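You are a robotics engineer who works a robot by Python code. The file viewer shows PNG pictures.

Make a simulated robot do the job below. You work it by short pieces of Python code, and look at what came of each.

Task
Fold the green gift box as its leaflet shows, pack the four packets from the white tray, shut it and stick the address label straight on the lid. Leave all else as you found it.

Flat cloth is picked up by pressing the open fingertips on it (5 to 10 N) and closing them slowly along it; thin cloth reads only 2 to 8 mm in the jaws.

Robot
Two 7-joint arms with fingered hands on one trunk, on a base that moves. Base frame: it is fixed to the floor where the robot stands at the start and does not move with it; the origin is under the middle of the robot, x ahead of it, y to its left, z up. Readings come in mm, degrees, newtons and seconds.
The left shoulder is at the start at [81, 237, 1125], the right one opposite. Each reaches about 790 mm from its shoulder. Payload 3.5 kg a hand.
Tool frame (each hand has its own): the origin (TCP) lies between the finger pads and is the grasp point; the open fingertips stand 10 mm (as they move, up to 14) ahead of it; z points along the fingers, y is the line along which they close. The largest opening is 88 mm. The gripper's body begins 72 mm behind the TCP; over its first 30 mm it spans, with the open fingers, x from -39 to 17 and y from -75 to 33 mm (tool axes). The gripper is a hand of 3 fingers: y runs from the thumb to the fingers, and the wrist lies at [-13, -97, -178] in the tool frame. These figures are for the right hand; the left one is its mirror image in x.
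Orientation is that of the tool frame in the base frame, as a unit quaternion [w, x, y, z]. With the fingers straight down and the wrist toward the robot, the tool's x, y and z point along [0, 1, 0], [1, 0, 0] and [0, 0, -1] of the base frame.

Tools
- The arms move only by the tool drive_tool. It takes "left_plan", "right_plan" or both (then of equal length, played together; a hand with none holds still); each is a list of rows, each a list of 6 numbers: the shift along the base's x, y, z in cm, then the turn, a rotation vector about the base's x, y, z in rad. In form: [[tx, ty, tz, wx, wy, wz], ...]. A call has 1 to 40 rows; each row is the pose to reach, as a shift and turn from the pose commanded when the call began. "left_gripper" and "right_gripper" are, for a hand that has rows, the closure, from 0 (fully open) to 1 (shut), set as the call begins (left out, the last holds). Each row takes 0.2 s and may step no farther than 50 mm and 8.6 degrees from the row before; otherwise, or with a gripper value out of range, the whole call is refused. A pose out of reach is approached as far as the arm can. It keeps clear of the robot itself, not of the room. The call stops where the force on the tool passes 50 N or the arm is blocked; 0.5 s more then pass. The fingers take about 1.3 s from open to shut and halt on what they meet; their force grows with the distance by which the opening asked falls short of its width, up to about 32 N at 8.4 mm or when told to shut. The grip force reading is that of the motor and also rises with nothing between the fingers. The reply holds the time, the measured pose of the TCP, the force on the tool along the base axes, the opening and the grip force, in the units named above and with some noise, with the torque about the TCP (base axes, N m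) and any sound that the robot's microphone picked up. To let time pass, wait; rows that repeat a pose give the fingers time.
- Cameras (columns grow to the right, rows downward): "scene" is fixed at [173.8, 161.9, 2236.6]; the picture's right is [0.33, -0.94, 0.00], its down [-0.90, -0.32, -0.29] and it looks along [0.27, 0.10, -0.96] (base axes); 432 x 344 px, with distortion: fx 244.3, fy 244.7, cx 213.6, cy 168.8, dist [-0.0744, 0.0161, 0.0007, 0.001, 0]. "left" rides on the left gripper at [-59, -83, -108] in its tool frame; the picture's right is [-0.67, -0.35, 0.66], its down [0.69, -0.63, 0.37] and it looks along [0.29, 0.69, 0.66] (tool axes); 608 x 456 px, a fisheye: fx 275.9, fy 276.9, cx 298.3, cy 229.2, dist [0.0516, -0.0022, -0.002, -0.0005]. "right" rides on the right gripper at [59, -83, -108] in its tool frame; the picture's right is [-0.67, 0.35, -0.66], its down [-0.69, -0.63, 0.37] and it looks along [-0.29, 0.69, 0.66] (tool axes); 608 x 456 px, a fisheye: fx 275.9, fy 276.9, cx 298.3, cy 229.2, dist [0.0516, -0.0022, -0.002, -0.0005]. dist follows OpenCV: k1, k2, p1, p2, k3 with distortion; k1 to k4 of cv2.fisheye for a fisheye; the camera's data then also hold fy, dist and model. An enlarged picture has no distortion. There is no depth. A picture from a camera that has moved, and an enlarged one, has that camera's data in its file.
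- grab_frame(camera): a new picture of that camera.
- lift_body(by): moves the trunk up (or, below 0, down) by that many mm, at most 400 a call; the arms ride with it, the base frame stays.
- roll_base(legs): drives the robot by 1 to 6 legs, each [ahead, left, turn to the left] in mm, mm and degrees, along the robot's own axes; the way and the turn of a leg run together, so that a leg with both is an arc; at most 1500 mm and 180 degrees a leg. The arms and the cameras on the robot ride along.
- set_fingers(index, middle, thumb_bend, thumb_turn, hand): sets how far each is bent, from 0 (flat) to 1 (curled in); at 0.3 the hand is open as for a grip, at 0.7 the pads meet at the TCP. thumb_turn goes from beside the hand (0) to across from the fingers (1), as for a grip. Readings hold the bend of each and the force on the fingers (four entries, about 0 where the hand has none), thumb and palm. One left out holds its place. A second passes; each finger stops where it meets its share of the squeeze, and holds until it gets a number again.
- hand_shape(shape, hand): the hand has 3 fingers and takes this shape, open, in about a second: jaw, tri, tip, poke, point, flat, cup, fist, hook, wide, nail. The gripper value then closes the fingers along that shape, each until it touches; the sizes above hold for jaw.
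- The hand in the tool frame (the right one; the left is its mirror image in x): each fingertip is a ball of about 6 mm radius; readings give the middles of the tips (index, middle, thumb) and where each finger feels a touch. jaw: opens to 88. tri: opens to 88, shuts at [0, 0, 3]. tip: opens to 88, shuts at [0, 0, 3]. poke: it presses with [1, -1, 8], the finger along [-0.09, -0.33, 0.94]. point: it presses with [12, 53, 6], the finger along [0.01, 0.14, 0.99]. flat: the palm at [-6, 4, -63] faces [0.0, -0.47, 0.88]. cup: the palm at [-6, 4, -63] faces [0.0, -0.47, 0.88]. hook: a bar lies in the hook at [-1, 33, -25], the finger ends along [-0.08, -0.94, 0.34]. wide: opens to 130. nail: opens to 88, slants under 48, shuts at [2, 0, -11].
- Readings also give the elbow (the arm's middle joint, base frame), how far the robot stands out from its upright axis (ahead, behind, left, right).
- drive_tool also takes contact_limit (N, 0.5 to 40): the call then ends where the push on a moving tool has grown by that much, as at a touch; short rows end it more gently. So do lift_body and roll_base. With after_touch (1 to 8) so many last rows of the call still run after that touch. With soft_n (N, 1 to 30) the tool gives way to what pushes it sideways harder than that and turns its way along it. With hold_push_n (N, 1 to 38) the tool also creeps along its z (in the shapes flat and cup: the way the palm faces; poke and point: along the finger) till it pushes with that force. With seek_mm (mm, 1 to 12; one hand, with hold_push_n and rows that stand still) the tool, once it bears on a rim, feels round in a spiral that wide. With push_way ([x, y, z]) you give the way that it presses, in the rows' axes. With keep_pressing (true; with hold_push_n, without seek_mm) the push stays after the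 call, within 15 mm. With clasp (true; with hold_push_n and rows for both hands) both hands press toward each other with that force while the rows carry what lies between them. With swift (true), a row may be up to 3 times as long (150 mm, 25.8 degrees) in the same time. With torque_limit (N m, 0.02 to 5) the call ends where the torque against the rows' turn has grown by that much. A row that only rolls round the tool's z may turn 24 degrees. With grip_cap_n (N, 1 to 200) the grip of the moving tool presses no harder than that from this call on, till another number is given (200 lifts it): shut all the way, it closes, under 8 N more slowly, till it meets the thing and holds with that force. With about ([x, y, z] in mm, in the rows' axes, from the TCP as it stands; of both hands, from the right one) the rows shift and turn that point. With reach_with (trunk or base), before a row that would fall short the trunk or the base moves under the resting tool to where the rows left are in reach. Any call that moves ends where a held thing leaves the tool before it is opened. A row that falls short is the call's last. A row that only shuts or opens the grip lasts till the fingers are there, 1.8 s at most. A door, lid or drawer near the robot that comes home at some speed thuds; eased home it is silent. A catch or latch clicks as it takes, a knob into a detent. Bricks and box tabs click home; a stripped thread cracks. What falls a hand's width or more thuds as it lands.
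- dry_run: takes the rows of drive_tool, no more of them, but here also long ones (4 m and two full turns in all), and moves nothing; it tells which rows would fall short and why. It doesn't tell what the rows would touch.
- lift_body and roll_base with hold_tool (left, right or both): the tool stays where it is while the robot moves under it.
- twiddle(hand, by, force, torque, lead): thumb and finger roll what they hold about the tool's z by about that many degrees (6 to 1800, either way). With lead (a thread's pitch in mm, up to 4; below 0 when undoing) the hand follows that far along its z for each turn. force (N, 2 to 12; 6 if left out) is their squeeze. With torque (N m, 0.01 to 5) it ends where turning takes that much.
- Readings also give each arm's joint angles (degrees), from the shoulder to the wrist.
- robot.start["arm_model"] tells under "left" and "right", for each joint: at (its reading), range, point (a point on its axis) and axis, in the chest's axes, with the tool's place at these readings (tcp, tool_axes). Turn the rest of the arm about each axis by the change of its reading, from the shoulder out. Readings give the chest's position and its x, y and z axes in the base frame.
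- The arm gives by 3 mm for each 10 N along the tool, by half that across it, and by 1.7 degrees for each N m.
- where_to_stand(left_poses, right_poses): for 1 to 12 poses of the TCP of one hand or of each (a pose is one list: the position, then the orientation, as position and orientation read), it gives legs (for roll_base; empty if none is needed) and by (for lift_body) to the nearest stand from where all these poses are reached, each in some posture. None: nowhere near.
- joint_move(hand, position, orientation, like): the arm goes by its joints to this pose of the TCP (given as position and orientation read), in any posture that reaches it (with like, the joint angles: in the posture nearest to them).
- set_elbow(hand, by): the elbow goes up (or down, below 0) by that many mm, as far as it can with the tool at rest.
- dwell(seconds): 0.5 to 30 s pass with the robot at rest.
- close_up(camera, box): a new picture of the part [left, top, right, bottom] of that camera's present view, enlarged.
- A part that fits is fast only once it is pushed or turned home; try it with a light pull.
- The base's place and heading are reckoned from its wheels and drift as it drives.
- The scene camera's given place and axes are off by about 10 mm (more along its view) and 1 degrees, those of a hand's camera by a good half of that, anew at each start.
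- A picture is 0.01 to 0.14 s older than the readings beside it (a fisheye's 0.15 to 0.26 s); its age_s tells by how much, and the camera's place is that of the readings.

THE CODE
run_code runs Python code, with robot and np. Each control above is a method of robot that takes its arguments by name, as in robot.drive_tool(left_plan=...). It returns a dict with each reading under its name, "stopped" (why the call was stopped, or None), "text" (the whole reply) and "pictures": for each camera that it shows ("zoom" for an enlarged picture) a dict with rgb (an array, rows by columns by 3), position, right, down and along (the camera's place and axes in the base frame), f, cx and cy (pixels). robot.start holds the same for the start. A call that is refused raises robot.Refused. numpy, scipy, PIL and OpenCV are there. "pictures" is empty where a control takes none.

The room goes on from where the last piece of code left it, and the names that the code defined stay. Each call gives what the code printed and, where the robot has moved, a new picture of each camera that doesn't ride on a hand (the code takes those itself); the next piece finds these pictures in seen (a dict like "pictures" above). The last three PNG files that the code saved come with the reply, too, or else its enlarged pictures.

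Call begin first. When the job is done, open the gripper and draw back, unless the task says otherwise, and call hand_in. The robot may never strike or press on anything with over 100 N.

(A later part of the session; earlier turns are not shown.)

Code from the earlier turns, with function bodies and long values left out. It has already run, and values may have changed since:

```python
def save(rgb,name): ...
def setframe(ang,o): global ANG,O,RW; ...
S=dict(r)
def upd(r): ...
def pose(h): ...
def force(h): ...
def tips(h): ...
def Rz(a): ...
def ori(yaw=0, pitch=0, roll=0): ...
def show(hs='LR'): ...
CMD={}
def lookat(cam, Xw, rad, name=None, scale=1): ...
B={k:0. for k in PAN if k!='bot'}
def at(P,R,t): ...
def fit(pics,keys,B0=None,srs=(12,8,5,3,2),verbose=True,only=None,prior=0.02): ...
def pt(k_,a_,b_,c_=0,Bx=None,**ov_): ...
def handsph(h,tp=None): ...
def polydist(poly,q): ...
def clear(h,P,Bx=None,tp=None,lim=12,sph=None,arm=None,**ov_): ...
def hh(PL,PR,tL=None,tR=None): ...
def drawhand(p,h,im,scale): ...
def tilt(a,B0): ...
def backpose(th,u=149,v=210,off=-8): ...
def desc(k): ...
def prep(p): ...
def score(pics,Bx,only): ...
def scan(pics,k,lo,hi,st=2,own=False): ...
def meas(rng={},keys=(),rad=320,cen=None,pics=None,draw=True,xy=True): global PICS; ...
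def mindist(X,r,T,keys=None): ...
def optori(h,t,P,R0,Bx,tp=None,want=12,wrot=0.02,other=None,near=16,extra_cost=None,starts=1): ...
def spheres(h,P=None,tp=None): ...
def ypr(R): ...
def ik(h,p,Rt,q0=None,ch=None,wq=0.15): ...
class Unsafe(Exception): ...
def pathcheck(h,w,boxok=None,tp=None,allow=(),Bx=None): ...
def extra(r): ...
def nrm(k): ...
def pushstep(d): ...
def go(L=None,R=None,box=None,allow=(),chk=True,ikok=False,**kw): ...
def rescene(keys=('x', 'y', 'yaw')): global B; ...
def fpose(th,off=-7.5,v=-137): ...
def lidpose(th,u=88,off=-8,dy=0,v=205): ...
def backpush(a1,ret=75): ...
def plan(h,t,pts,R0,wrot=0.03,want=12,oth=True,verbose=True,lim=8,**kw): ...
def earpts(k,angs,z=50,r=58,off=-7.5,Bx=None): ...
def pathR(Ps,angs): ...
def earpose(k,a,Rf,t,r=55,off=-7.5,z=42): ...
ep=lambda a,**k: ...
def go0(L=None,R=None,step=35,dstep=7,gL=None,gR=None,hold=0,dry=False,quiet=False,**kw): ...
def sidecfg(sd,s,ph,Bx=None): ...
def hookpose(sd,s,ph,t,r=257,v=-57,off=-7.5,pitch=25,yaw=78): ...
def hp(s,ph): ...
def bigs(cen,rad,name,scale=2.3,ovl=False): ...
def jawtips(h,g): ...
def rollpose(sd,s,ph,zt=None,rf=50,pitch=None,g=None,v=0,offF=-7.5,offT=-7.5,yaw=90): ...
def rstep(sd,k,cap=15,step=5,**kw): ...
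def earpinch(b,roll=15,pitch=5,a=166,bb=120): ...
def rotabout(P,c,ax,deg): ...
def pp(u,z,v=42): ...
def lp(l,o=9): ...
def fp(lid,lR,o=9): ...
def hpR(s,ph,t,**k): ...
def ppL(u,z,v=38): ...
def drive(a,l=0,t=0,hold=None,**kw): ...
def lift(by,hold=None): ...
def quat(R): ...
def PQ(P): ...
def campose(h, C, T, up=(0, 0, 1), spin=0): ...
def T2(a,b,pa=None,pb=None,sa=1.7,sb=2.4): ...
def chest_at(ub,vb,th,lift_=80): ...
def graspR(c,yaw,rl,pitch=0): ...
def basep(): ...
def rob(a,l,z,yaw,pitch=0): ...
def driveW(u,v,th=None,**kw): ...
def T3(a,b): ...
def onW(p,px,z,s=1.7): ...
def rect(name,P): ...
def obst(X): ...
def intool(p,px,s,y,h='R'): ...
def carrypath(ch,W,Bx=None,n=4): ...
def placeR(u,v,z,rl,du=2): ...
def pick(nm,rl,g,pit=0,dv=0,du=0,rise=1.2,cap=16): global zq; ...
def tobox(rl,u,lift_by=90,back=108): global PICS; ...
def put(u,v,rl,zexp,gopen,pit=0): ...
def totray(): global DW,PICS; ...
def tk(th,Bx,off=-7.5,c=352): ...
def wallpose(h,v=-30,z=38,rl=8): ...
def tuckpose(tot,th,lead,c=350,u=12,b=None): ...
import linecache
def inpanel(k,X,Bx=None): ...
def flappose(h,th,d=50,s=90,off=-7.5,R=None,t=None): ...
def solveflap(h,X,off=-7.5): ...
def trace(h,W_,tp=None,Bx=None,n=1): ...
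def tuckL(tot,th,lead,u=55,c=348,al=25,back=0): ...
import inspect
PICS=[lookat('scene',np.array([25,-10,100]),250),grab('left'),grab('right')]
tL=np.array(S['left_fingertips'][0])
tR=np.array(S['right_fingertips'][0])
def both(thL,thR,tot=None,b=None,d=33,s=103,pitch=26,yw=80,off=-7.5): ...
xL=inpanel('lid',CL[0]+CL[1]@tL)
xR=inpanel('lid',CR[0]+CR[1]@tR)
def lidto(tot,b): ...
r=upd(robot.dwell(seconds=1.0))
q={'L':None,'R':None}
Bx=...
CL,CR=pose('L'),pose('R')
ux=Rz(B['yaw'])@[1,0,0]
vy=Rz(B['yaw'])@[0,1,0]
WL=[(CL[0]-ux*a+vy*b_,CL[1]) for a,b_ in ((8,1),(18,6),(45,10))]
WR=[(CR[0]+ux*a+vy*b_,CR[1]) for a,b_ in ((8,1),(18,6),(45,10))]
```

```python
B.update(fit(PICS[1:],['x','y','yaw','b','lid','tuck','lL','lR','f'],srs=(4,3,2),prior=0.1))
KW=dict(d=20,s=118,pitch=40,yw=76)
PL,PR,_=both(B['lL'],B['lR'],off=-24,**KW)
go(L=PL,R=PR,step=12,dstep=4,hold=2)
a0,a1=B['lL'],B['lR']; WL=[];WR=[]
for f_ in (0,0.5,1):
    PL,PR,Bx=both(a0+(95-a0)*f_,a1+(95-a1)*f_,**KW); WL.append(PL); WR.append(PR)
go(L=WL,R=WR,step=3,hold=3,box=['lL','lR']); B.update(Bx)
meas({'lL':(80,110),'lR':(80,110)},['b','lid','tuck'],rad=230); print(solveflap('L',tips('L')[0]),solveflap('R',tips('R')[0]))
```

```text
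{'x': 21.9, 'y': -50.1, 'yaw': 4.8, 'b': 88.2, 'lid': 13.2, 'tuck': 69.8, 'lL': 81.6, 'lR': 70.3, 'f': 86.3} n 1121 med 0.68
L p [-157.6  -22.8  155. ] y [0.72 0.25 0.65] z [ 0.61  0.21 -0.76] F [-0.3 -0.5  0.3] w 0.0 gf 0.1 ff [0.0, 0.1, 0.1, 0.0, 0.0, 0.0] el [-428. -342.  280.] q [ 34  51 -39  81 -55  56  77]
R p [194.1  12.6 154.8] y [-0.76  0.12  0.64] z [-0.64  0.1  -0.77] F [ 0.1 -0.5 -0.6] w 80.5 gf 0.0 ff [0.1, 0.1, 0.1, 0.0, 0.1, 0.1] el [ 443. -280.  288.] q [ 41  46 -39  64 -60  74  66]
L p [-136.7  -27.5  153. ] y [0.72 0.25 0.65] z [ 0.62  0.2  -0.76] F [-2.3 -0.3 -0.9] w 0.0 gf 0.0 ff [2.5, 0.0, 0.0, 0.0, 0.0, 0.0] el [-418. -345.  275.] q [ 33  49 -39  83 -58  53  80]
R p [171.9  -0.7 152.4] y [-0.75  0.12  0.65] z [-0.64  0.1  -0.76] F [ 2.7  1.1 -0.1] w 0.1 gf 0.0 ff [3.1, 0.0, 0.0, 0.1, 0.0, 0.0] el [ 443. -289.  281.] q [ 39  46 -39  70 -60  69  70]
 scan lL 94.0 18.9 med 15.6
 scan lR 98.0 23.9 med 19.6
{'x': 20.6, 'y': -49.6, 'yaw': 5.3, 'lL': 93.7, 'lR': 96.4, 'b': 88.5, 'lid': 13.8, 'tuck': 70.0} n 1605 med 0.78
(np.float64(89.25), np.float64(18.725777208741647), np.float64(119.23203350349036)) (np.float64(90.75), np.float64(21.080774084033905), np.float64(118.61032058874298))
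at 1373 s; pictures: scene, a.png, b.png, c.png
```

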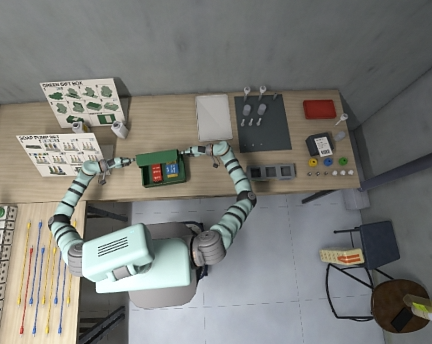

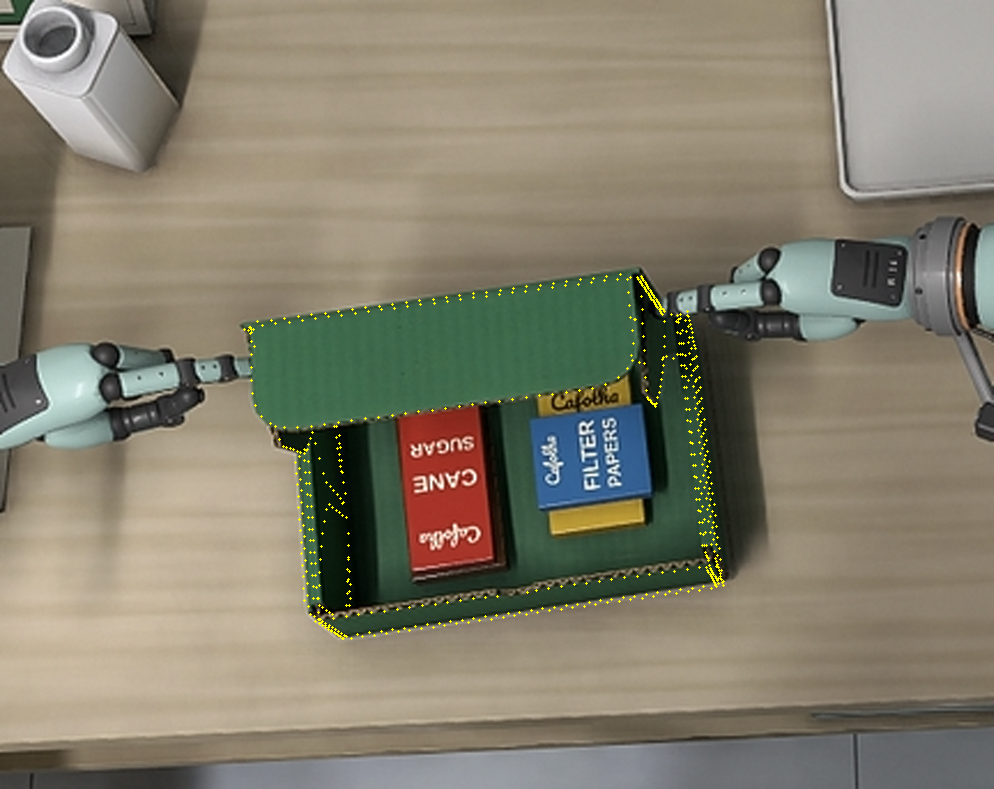

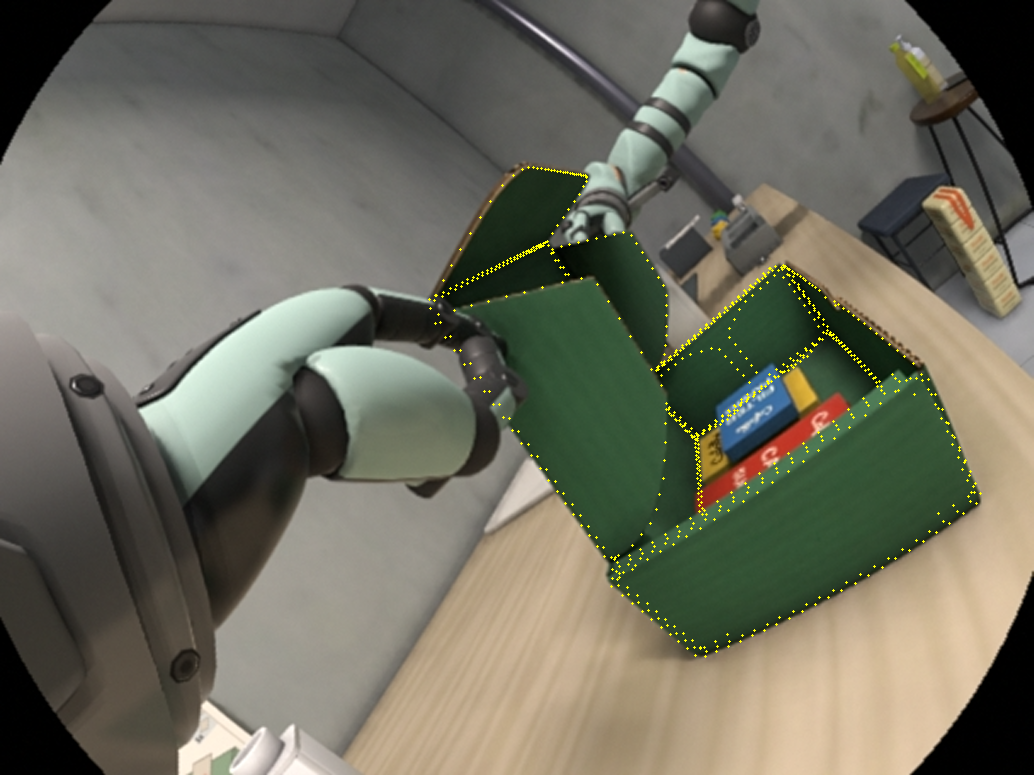

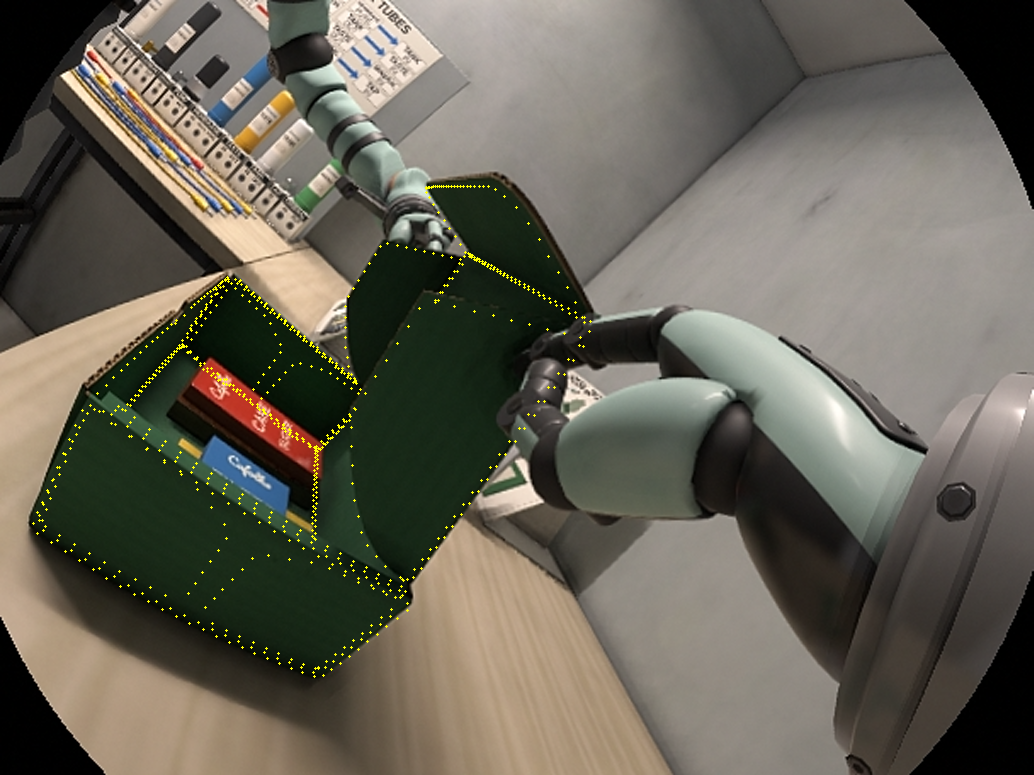

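```python
CL,CR=CMD.get('L',pose('L')),CMD.get('R',pose('R'))
xL=inpanel('lid',CL[0]+CL[1]@tL); xR=inpanel('lid',CR[0]+CR[1]@tR); print(xL,xR)
def lidto(tot,b,sq=0):
    Bx={**B,'b':b,'lid':tot-b}
    return at(pt('lid',*(xL+[sq,0,0]),Bx=Bx),CL[1],tL),at(pt('lid',*(xR-[sq,0,0]),Bx=Bx),CR[1],tR),Bx
WL=[];WR=[]; t0=B['b']+B['lid']
for tot,b,sq in ((t0+1,88.5,1.0),(t0+7,89,1.3),(t0+14,89.5,1.6),(t0+21,90,1.9)):
    PL,PR,Bx=lidto(tot,b,sq); WL.append(PL); WR.append(PR)
go(L=WL,R=WR,step=4,hold=3,box=True); B.update(Bx)
meas({'lid':(15,45),'y':(-64,-40)},['b','tuck','lL','lR'],rad=230); print(solveflap('L',tips('L')[0]),solveflap('R',tips('R')[0]))
```

```text
[-110.15  267.63   18.31] [113.3  268.06  20.29]
  > heard: click, click
L p [-132.1  -65.3  131.3] y [0.73 0.25 0.64] z [ 0.61  0.21 -0.77] F [-1.3  0.1  0. ] w 0.0 gf 0.0 ff [0.9, 0.1, 0.0, 0.0, 0.0, 0.0] el [-431. -373.  260.] q [ 26  51 -39  90 -58  48  80]
R p [172.  -39.7 130.1] y [-0.75  0.12  0.65] z [-0.64  0.1  -0.76] F [0.8 1.3 0.6] w 0.1 gf 0.0 ff [1.0, 0.0, 0.0, 0.0, 0.0, 0.0] el [ 457. -325.  268.] q [ 32  48 -38  78 -60  64  70]
 scan lid 21.0 117.6 med 48.9
 scan y -52.0 405.2 med 260.7
{'x': 20.7, 'y': -55.5, 'yaw': 5.3, 'lid': 20.5, 'b': 88.6, 'tuck': 68.1, 'lL': 92.4, 'lR': 99.4} n 1682 med 0.9
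(np.float64(93.5), np.float64(40.74069881317567), np.float64(110.21657076483751)) (np.float64(94.5), np.float64(43.89949427637296), np.float64(111.15646887643447))
at 1377 s; pictures: scene, a.png, b.png, c.png
```

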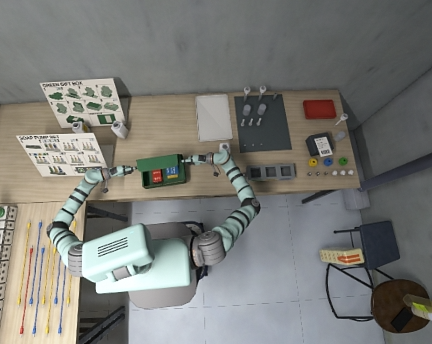

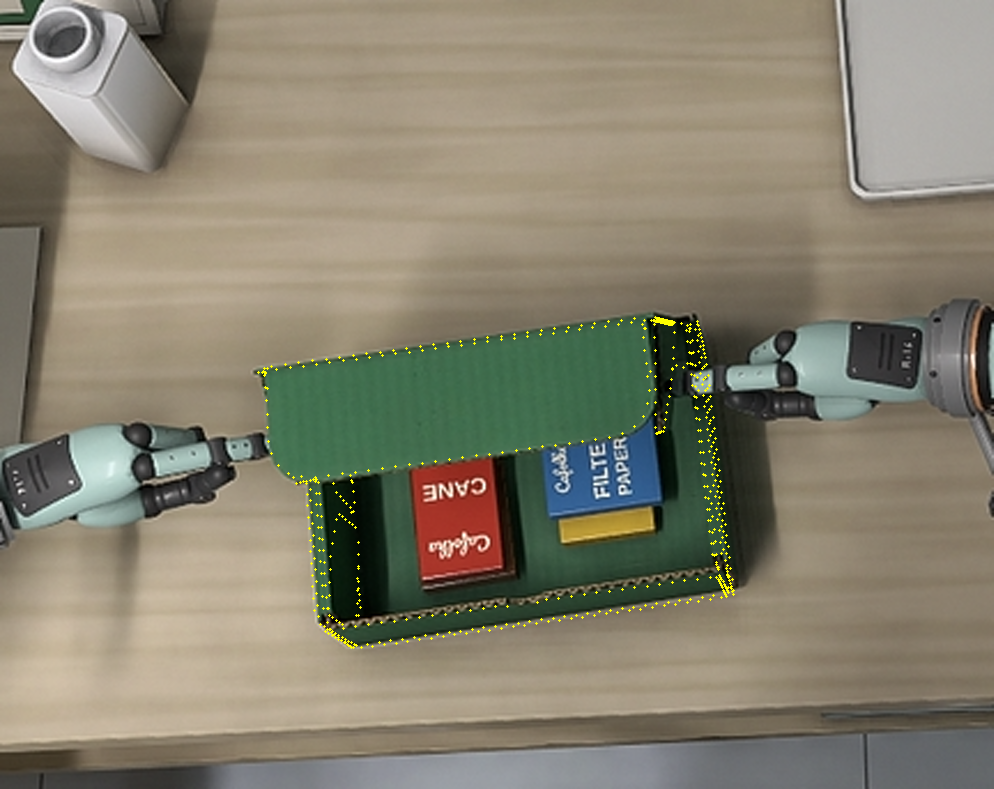

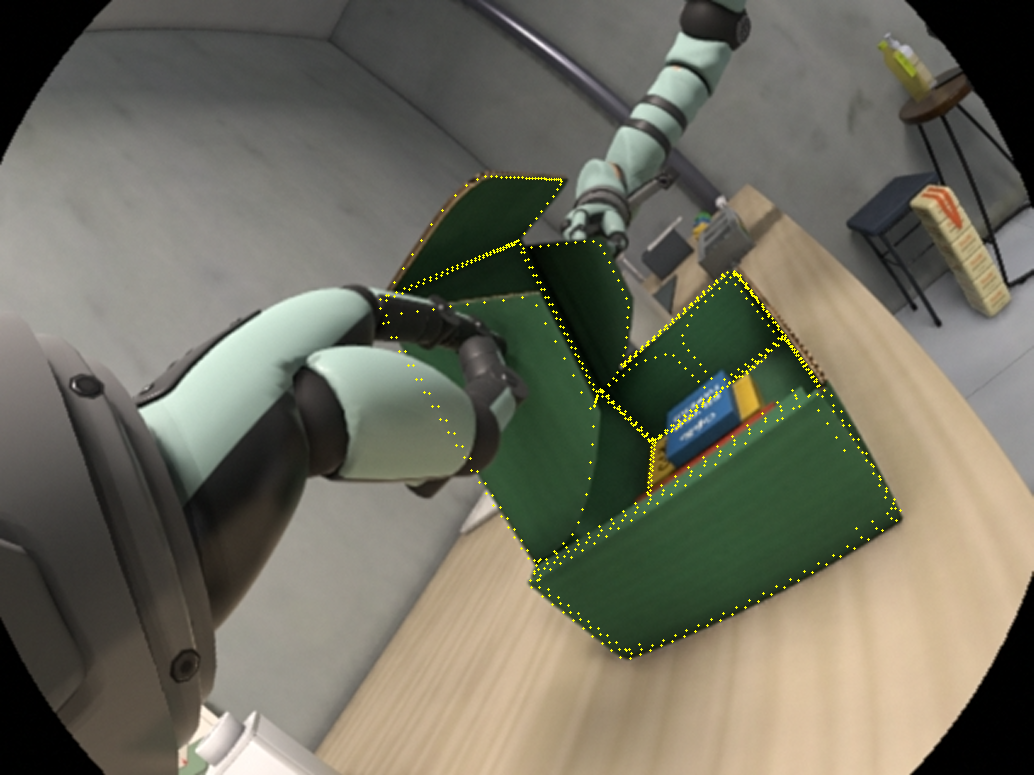

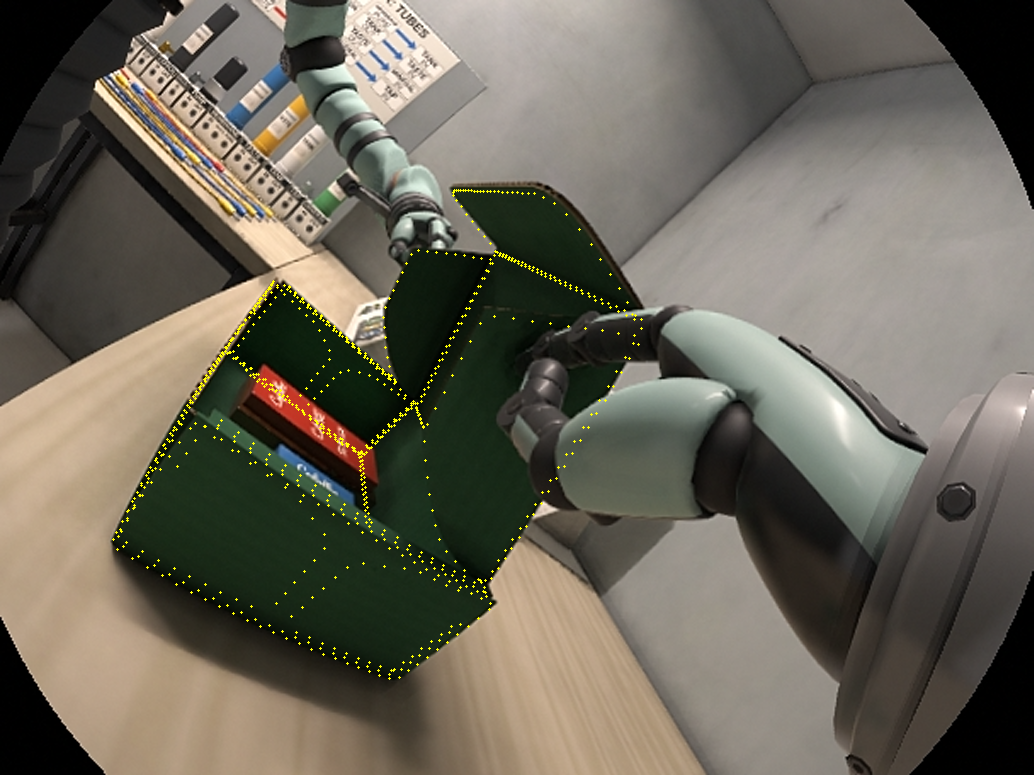

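```python
CL,CR=pose('L'),pose('R'); ux=Rz(B['yaw'])@[1,0,0]; vy=Rz(B['yaw'])@[0,1,0]
WL=[(CL[0]-ux*a+vy*b_,CL[1]) for a,b_ in ((8,1),(18,4),(45,6))]; WR=[(CR[0]+ux*a+vy*b_,CR[1]) for a,b_ in ((8,1),(18,4),(45,6))]
B['lL']=75;B['lR']=75
go(L=WL,R=WR,step=5,hold=2,box=True)
meas({'lid':(5,25),'lL':(60,96),'lR':(60,96)},['b','tuck'],rad=230); print({k:round(v,1) for k,v in B.items()})
import re
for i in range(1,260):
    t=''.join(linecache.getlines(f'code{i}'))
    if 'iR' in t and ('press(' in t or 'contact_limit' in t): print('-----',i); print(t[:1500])
```

```text
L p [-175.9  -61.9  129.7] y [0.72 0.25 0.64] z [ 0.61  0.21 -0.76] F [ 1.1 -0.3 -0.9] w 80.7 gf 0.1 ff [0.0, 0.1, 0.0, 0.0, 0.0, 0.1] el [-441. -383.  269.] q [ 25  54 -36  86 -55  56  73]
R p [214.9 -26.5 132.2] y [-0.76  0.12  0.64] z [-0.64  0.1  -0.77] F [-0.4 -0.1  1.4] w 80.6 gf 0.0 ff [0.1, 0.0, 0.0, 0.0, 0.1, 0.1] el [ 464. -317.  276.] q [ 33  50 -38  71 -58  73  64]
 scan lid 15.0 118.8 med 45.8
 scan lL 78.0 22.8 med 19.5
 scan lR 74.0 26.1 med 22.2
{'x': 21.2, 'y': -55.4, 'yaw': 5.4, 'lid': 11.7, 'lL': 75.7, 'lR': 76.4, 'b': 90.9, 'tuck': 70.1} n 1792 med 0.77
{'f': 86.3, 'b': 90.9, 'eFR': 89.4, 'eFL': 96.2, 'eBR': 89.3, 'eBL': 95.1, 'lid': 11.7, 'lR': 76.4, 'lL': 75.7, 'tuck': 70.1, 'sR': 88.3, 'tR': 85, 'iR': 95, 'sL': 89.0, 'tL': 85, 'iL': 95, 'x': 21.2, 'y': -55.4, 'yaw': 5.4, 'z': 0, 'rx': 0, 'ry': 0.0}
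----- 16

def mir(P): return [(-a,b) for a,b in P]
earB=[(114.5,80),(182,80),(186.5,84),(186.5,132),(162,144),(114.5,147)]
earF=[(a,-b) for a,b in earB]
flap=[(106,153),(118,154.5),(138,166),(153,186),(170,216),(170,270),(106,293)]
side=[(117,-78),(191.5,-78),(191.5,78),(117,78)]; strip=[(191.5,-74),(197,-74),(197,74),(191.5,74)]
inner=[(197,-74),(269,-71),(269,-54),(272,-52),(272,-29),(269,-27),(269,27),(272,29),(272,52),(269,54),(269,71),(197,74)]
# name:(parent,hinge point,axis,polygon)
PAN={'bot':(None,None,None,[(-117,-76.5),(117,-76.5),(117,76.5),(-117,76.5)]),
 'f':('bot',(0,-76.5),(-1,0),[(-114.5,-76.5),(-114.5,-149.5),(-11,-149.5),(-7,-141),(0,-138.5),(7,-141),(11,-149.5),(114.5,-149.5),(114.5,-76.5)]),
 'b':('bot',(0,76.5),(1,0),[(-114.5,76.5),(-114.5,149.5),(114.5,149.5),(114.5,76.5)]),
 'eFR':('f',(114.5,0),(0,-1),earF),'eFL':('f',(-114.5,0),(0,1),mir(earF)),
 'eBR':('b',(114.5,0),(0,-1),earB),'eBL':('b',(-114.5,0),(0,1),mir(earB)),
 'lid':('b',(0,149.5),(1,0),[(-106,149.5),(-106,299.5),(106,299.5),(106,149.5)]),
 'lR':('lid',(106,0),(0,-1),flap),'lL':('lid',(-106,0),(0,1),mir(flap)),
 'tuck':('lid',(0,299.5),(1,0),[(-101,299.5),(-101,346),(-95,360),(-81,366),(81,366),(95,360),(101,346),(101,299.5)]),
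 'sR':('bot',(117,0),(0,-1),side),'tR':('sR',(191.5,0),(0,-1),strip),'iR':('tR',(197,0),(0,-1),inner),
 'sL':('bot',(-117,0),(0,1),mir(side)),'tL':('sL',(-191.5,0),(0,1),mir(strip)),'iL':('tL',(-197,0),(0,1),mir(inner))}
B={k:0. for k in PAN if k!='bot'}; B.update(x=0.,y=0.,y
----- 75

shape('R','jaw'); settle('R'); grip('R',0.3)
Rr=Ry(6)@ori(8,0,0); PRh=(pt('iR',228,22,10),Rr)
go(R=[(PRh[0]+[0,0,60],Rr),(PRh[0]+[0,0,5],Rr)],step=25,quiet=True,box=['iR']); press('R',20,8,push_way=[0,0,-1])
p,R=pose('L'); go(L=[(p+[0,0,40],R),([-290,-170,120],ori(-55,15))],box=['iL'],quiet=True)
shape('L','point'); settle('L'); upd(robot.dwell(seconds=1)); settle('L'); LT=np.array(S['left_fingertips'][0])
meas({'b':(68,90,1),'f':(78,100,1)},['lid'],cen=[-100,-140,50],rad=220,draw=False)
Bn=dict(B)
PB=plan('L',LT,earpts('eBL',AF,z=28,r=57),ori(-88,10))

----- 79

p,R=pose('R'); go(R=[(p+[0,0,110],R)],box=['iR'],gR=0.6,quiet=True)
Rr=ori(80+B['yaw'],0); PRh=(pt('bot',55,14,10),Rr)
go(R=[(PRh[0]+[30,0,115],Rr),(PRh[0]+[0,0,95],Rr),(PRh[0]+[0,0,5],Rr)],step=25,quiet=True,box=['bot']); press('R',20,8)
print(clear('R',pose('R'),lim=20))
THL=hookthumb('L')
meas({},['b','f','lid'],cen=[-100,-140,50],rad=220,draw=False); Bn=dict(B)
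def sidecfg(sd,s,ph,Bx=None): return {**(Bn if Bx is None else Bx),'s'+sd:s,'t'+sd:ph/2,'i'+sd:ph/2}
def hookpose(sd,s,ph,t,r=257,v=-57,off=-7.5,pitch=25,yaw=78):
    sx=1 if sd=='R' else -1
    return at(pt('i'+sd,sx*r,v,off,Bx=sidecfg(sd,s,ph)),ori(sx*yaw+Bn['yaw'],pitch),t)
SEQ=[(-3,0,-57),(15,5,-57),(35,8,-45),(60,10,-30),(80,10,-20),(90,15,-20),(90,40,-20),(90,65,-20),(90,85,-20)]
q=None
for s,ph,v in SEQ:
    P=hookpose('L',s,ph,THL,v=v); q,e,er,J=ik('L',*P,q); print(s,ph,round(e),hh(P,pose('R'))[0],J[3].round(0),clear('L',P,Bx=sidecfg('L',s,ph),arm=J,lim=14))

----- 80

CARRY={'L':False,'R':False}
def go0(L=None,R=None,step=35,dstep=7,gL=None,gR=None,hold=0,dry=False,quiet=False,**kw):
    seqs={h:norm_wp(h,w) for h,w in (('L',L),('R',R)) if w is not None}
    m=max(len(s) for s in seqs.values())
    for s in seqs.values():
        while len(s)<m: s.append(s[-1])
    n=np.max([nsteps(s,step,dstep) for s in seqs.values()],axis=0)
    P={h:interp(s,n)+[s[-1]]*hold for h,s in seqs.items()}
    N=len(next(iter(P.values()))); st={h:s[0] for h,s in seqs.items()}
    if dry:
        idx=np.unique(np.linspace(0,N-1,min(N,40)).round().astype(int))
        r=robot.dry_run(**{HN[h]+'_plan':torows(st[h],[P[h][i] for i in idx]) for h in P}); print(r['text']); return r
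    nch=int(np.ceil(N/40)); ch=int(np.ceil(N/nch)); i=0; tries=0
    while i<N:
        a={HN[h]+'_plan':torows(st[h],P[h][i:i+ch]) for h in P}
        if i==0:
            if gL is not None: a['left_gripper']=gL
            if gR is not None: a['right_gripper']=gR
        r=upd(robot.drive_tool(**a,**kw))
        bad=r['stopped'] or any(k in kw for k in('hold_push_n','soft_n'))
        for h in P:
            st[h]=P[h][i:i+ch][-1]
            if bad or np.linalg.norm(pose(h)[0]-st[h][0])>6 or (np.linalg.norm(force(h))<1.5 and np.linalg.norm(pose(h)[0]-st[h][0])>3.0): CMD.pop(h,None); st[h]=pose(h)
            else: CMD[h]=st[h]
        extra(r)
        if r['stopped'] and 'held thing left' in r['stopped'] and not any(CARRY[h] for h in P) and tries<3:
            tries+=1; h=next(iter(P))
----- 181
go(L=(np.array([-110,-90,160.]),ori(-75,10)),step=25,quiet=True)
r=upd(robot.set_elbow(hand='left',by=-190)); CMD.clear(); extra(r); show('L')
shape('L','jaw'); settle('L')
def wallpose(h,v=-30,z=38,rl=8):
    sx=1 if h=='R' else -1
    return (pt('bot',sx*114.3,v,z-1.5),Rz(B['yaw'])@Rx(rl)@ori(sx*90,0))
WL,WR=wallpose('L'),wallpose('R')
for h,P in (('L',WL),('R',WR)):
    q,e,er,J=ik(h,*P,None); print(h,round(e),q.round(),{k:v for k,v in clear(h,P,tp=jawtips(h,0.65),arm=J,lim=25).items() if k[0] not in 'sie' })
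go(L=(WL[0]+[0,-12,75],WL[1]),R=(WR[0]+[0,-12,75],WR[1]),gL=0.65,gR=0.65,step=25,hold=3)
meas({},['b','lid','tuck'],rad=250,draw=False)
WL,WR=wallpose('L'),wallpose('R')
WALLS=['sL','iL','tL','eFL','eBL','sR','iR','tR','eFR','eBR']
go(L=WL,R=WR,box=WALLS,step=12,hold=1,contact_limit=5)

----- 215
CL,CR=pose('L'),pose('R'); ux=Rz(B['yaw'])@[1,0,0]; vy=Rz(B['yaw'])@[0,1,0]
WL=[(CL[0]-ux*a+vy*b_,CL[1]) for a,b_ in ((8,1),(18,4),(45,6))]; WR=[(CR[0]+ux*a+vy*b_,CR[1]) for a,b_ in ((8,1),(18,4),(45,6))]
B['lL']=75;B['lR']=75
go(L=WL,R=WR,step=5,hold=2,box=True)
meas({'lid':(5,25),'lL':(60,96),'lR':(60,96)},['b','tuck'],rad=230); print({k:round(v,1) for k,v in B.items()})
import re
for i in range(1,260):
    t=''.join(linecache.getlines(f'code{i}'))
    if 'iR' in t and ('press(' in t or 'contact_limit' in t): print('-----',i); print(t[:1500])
at 1379 s; pictures: scene, a.png, b.png, c.png
```

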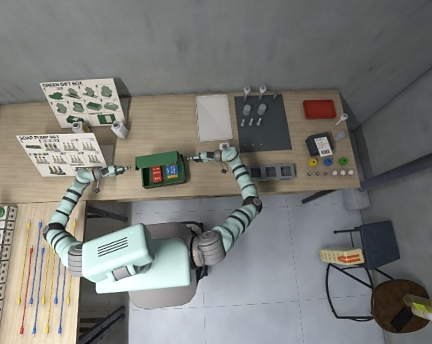

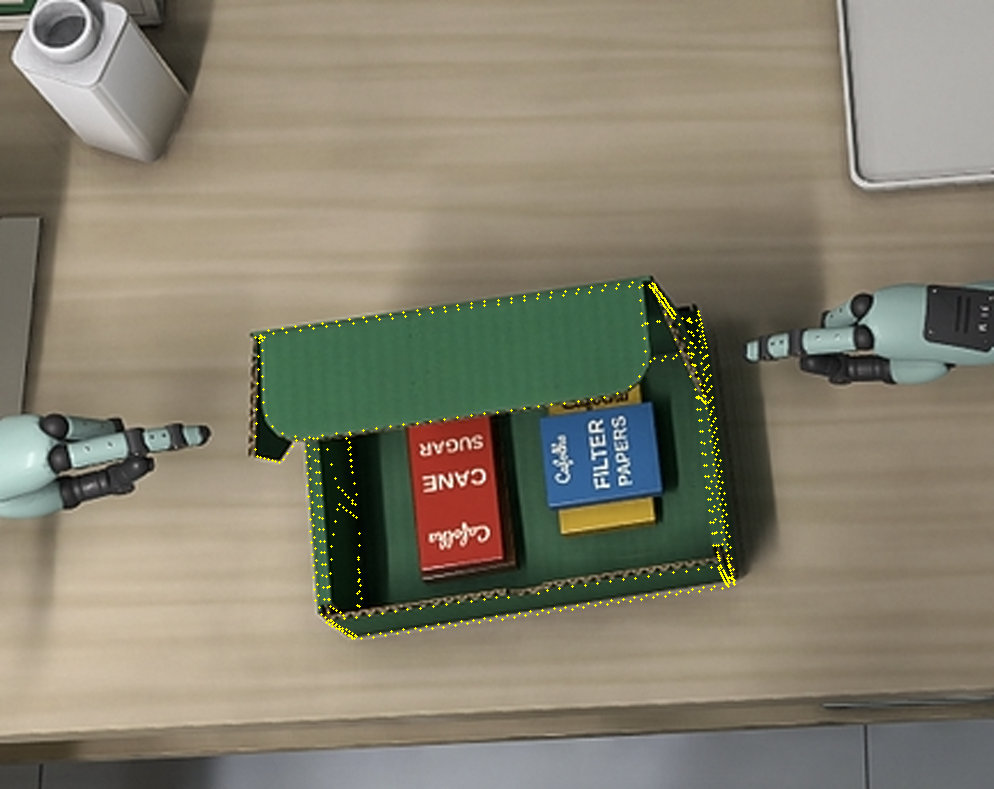

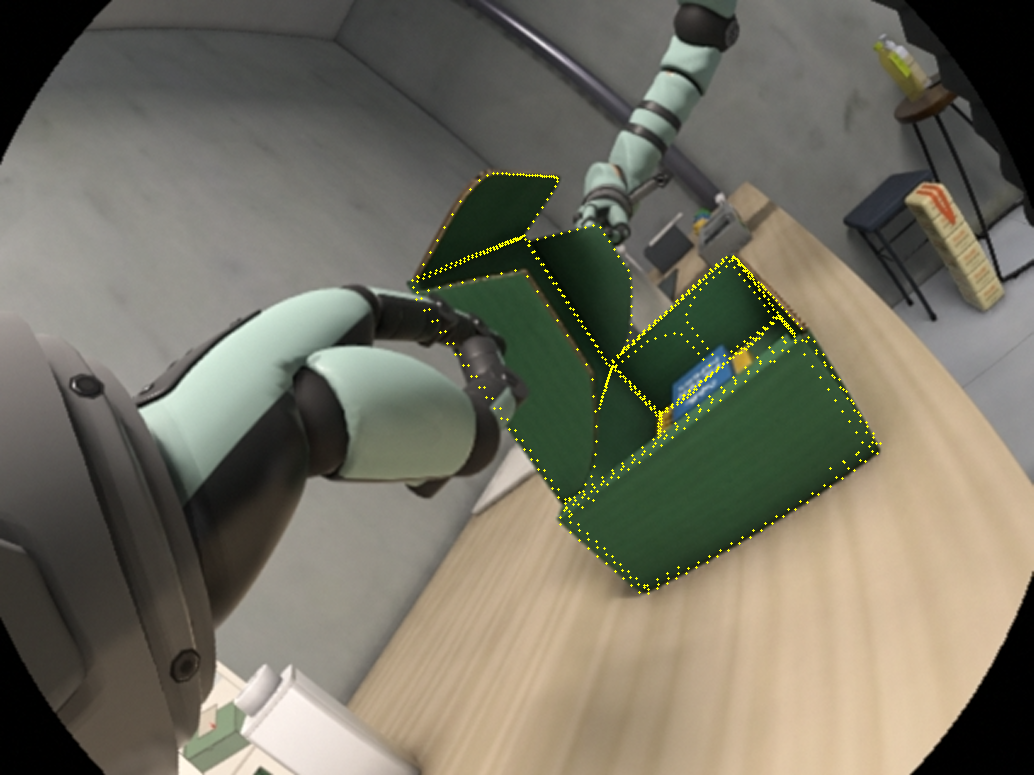

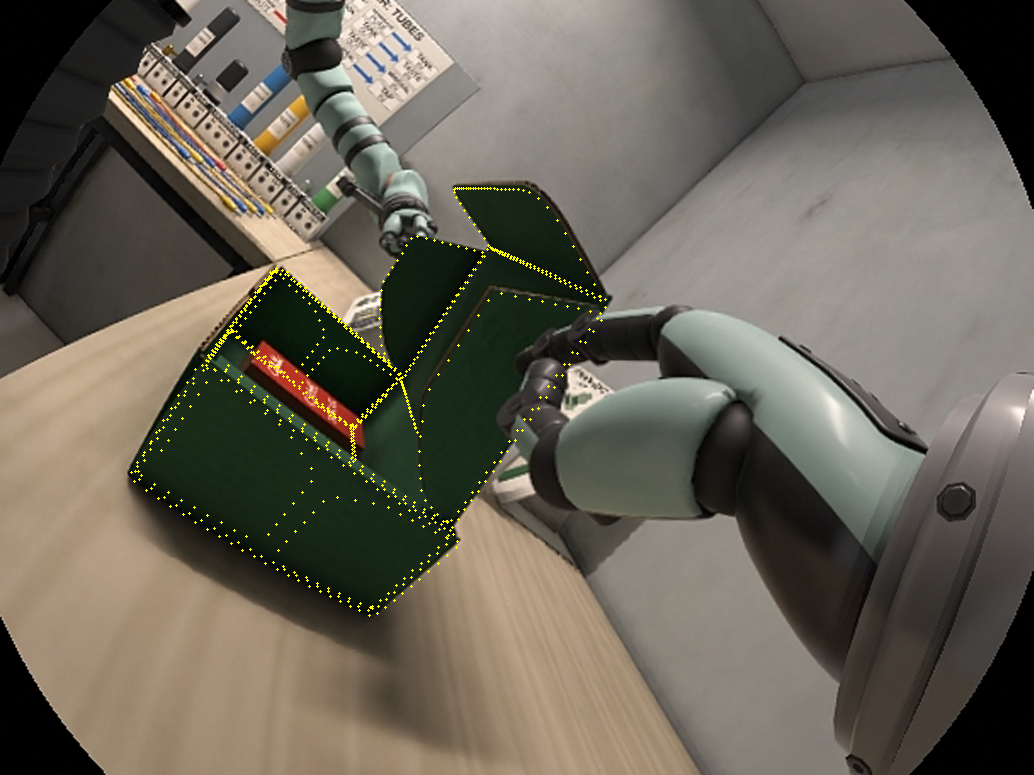

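```python
def strip(h,v,dz=0,pitch=12):
    sx=1 if h=='R' else -1
    return at(pt('bot',sx*114.2,v,76+6.5+dz),ori(B['yaw']+sx*80,pitch),tL if h=='L' else tR)
def bothpress(n,rows=8):
    r=upd(robot.drive_tool(left_plan=[[0]*6]*rows,right_plan=[[0]*6]*rows,hold_push_n=n,push_way=[0,0,-1])); CMD.clear(); extra(r); show(); return r
go(L=[(pose('L')[0]+[0,-50,0],pose('L')[1]),strip('L',-35,25)],R=[(pose('R')[0]+[0,-50,0],pose('R')[1]),strip('R',-35,25)],step=15,hold=1,quiet=True)
go(L=strip('L',-35,3),R=strip('R',-35,3),step=8,hold=2,box=True,quiet=True)
bothpress(14,10)
print([inpanel('bot',tips(h)[0]).round(1) for h in 'LR'])
pa=lookat('left',tips('L')[0],60); save(pa['rgb'],'a.png'); pb=lookat('right',tips('R')[0],60); save(pb['rgb'],'b.png')
go(L=strip('L',-35,15),R=strip('R',-35,15),step=8,hold=2,box=True,quiet=True)
```

```text
> heard: click, click
L p [-136.9 -104.    53.6] y [0.94 0.26 0.22] z [ 0.21  0.05 -0.98] F [7.  1.1 5.9] w 0.0 gf 0.1 ff [9.1, 0.0, 0.0, 0.0, 0.0, 0.0] el [-442. -336.  310.] q [ 40  57 -63  96 -83  39 112]
R p [191.2 -74.8  63.4] y [-0.97  0.08  0.24] z [-0.24  0.02 -0.97] F [-0.6 -0.7 15.3] w 0.0 gf 0.1 ff [14.2, 0.0, 0.0, 0.0, 0.0, 0.0] el [ 475. -305.  303.] q [ 39  55 -56  86 -78  56  91]
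[array([-106.1,  -35.3,   65.6]), array([111.4, -37. ,  78.2])]
at 1387 s; pictures: scene, a.png, b.png
```

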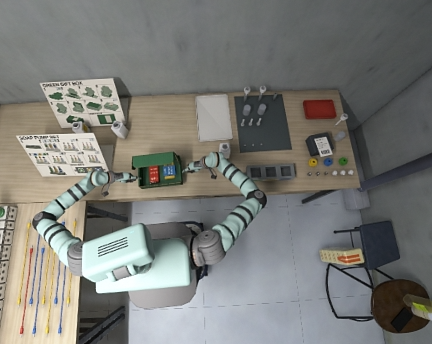

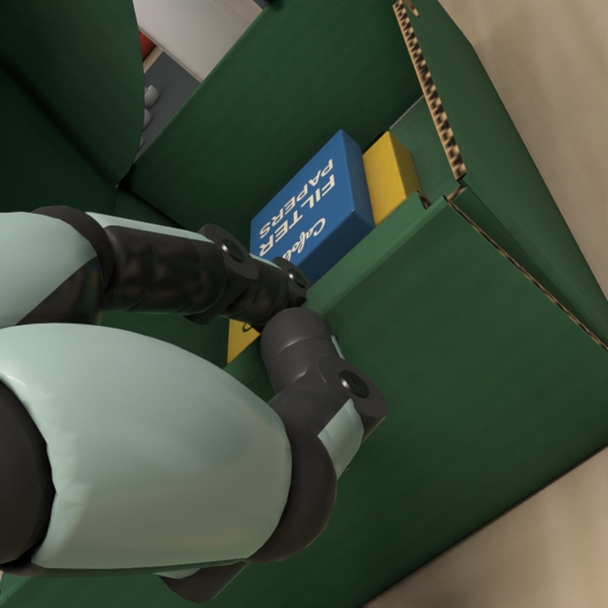

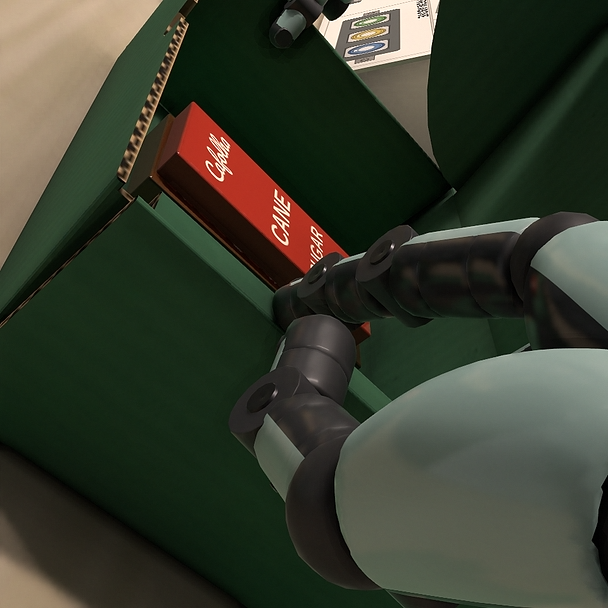

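```python
go(L=(pose('L')[0]+[-50,0,60],pose('L')[1]),R=(pose('R')[0]+[50,0,60],pose('R')[1]),step=15,hold=2,box=True,quiet=True)
meas({'x':(0,30),'y':(-70,-45),'yaw':(0,12)},['b','lid','tuck','lL','lR','f','sL','sR'],rad=230)
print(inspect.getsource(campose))
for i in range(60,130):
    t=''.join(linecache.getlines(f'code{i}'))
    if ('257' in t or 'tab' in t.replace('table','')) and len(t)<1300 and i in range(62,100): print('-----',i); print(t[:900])
```

```text
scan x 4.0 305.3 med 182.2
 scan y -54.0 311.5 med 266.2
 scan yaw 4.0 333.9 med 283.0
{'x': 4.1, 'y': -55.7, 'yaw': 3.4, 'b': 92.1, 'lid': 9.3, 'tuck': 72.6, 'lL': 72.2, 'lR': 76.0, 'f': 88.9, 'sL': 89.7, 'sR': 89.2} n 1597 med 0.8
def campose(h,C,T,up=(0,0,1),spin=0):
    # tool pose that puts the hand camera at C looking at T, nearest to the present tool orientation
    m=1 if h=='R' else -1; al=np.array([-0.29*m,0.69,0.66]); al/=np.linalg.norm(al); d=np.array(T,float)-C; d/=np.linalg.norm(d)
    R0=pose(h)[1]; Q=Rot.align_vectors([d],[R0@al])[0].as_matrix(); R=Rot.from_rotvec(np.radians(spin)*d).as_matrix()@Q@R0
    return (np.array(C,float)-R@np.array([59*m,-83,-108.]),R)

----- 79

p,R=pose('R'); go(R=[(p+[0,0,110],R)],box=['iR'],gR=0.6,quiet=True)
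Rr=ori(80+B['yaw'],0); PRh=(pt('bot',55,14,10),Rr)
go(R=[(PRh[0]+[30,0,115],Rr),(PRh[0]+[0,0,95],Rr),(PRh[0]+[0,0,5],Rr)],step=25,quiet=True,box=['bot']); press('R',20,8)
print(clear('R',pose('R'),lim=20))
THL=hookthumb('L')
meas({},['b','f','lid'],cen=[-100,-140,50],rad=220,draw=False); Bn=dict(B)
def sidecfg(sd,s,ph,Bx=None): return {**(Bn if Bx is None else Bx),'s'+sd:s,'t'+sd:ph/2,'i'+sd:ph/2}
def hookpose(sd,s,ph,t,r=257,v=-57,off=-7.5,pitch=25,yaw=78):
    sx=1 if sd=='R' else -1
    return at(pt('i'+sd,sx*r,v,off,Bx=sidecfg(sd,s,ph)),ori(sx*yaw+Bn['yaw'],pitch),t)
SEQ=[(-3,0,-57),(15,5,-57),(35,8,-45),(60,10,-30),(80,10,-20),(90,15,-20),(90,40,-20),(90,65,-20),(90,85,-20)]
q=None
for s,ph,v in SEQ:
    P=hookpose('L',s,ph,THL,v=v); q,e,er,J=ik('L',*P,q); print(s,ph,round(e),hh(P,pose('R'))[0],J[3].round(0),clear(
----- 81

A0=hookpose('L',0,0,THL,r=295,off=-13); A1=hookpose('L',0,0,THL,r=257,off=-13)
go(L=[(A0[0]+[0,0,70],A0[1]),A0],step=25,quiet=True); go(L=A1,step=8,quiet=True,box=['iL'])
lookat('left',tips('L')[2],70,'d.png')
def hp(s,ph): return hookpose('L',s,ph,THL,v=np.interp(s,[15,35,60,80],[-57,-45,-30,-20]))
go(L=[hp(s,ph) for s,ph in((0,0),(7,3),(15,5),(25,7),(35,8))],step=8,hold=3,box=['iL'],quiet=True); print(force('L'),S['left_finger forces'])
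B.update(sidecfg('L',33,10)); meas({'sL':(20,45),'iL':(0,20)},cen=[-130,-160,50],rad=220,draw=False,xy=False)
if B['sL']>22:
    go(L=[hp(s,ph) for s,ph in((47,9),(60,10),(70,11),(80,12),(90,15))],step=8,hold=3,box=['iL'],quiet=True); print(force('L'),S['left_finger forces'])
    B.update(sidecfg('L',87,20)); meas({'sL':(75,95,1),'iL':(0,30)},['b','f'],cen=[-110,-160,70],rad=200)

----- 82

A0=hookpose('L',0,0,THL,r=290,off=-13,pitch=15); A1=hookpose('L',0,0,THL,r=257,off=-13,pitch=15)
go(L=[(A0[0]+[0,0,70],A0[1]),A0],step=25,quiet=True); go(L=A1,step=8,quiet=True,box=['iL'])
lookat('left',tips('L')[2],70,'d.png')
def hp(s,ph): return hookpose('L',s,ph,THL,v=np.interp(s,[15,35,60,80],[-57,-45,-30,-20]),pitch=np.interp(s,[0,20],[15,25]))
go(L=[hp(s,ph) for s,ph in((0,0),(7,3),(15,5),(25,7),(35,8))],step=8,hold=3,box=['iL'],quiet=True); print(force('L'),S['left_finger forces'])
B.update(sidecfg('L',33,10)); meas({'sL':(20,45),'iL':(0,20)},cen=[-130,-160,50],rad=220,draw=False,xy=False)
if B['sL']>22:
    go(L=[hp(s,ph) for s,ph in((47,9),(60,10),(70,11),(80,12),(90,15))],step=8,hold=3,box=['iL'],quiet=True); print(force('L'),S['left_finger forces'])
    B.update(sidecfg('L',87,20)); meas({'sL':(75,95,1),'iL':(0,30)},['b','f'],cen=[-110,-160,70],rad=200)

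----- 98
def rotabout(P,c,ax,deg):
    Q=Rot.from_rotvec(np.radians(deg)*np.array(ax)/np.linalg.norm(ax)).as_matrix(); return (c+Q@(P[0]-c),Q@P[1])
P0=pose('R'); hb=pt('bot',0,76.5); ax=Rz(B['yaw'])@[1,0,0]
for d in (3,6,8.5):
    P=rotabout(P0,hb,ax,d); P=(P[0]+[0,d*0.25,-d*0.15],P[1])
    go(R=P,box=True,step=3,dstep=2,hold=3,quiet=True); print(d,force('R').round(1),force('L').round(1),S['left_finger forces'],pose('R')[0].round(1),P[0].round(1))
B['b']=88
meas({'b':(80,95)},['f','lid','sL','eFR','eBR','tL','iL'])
at 1389 s; pictures: scene, a.png, b.png, c.png
```

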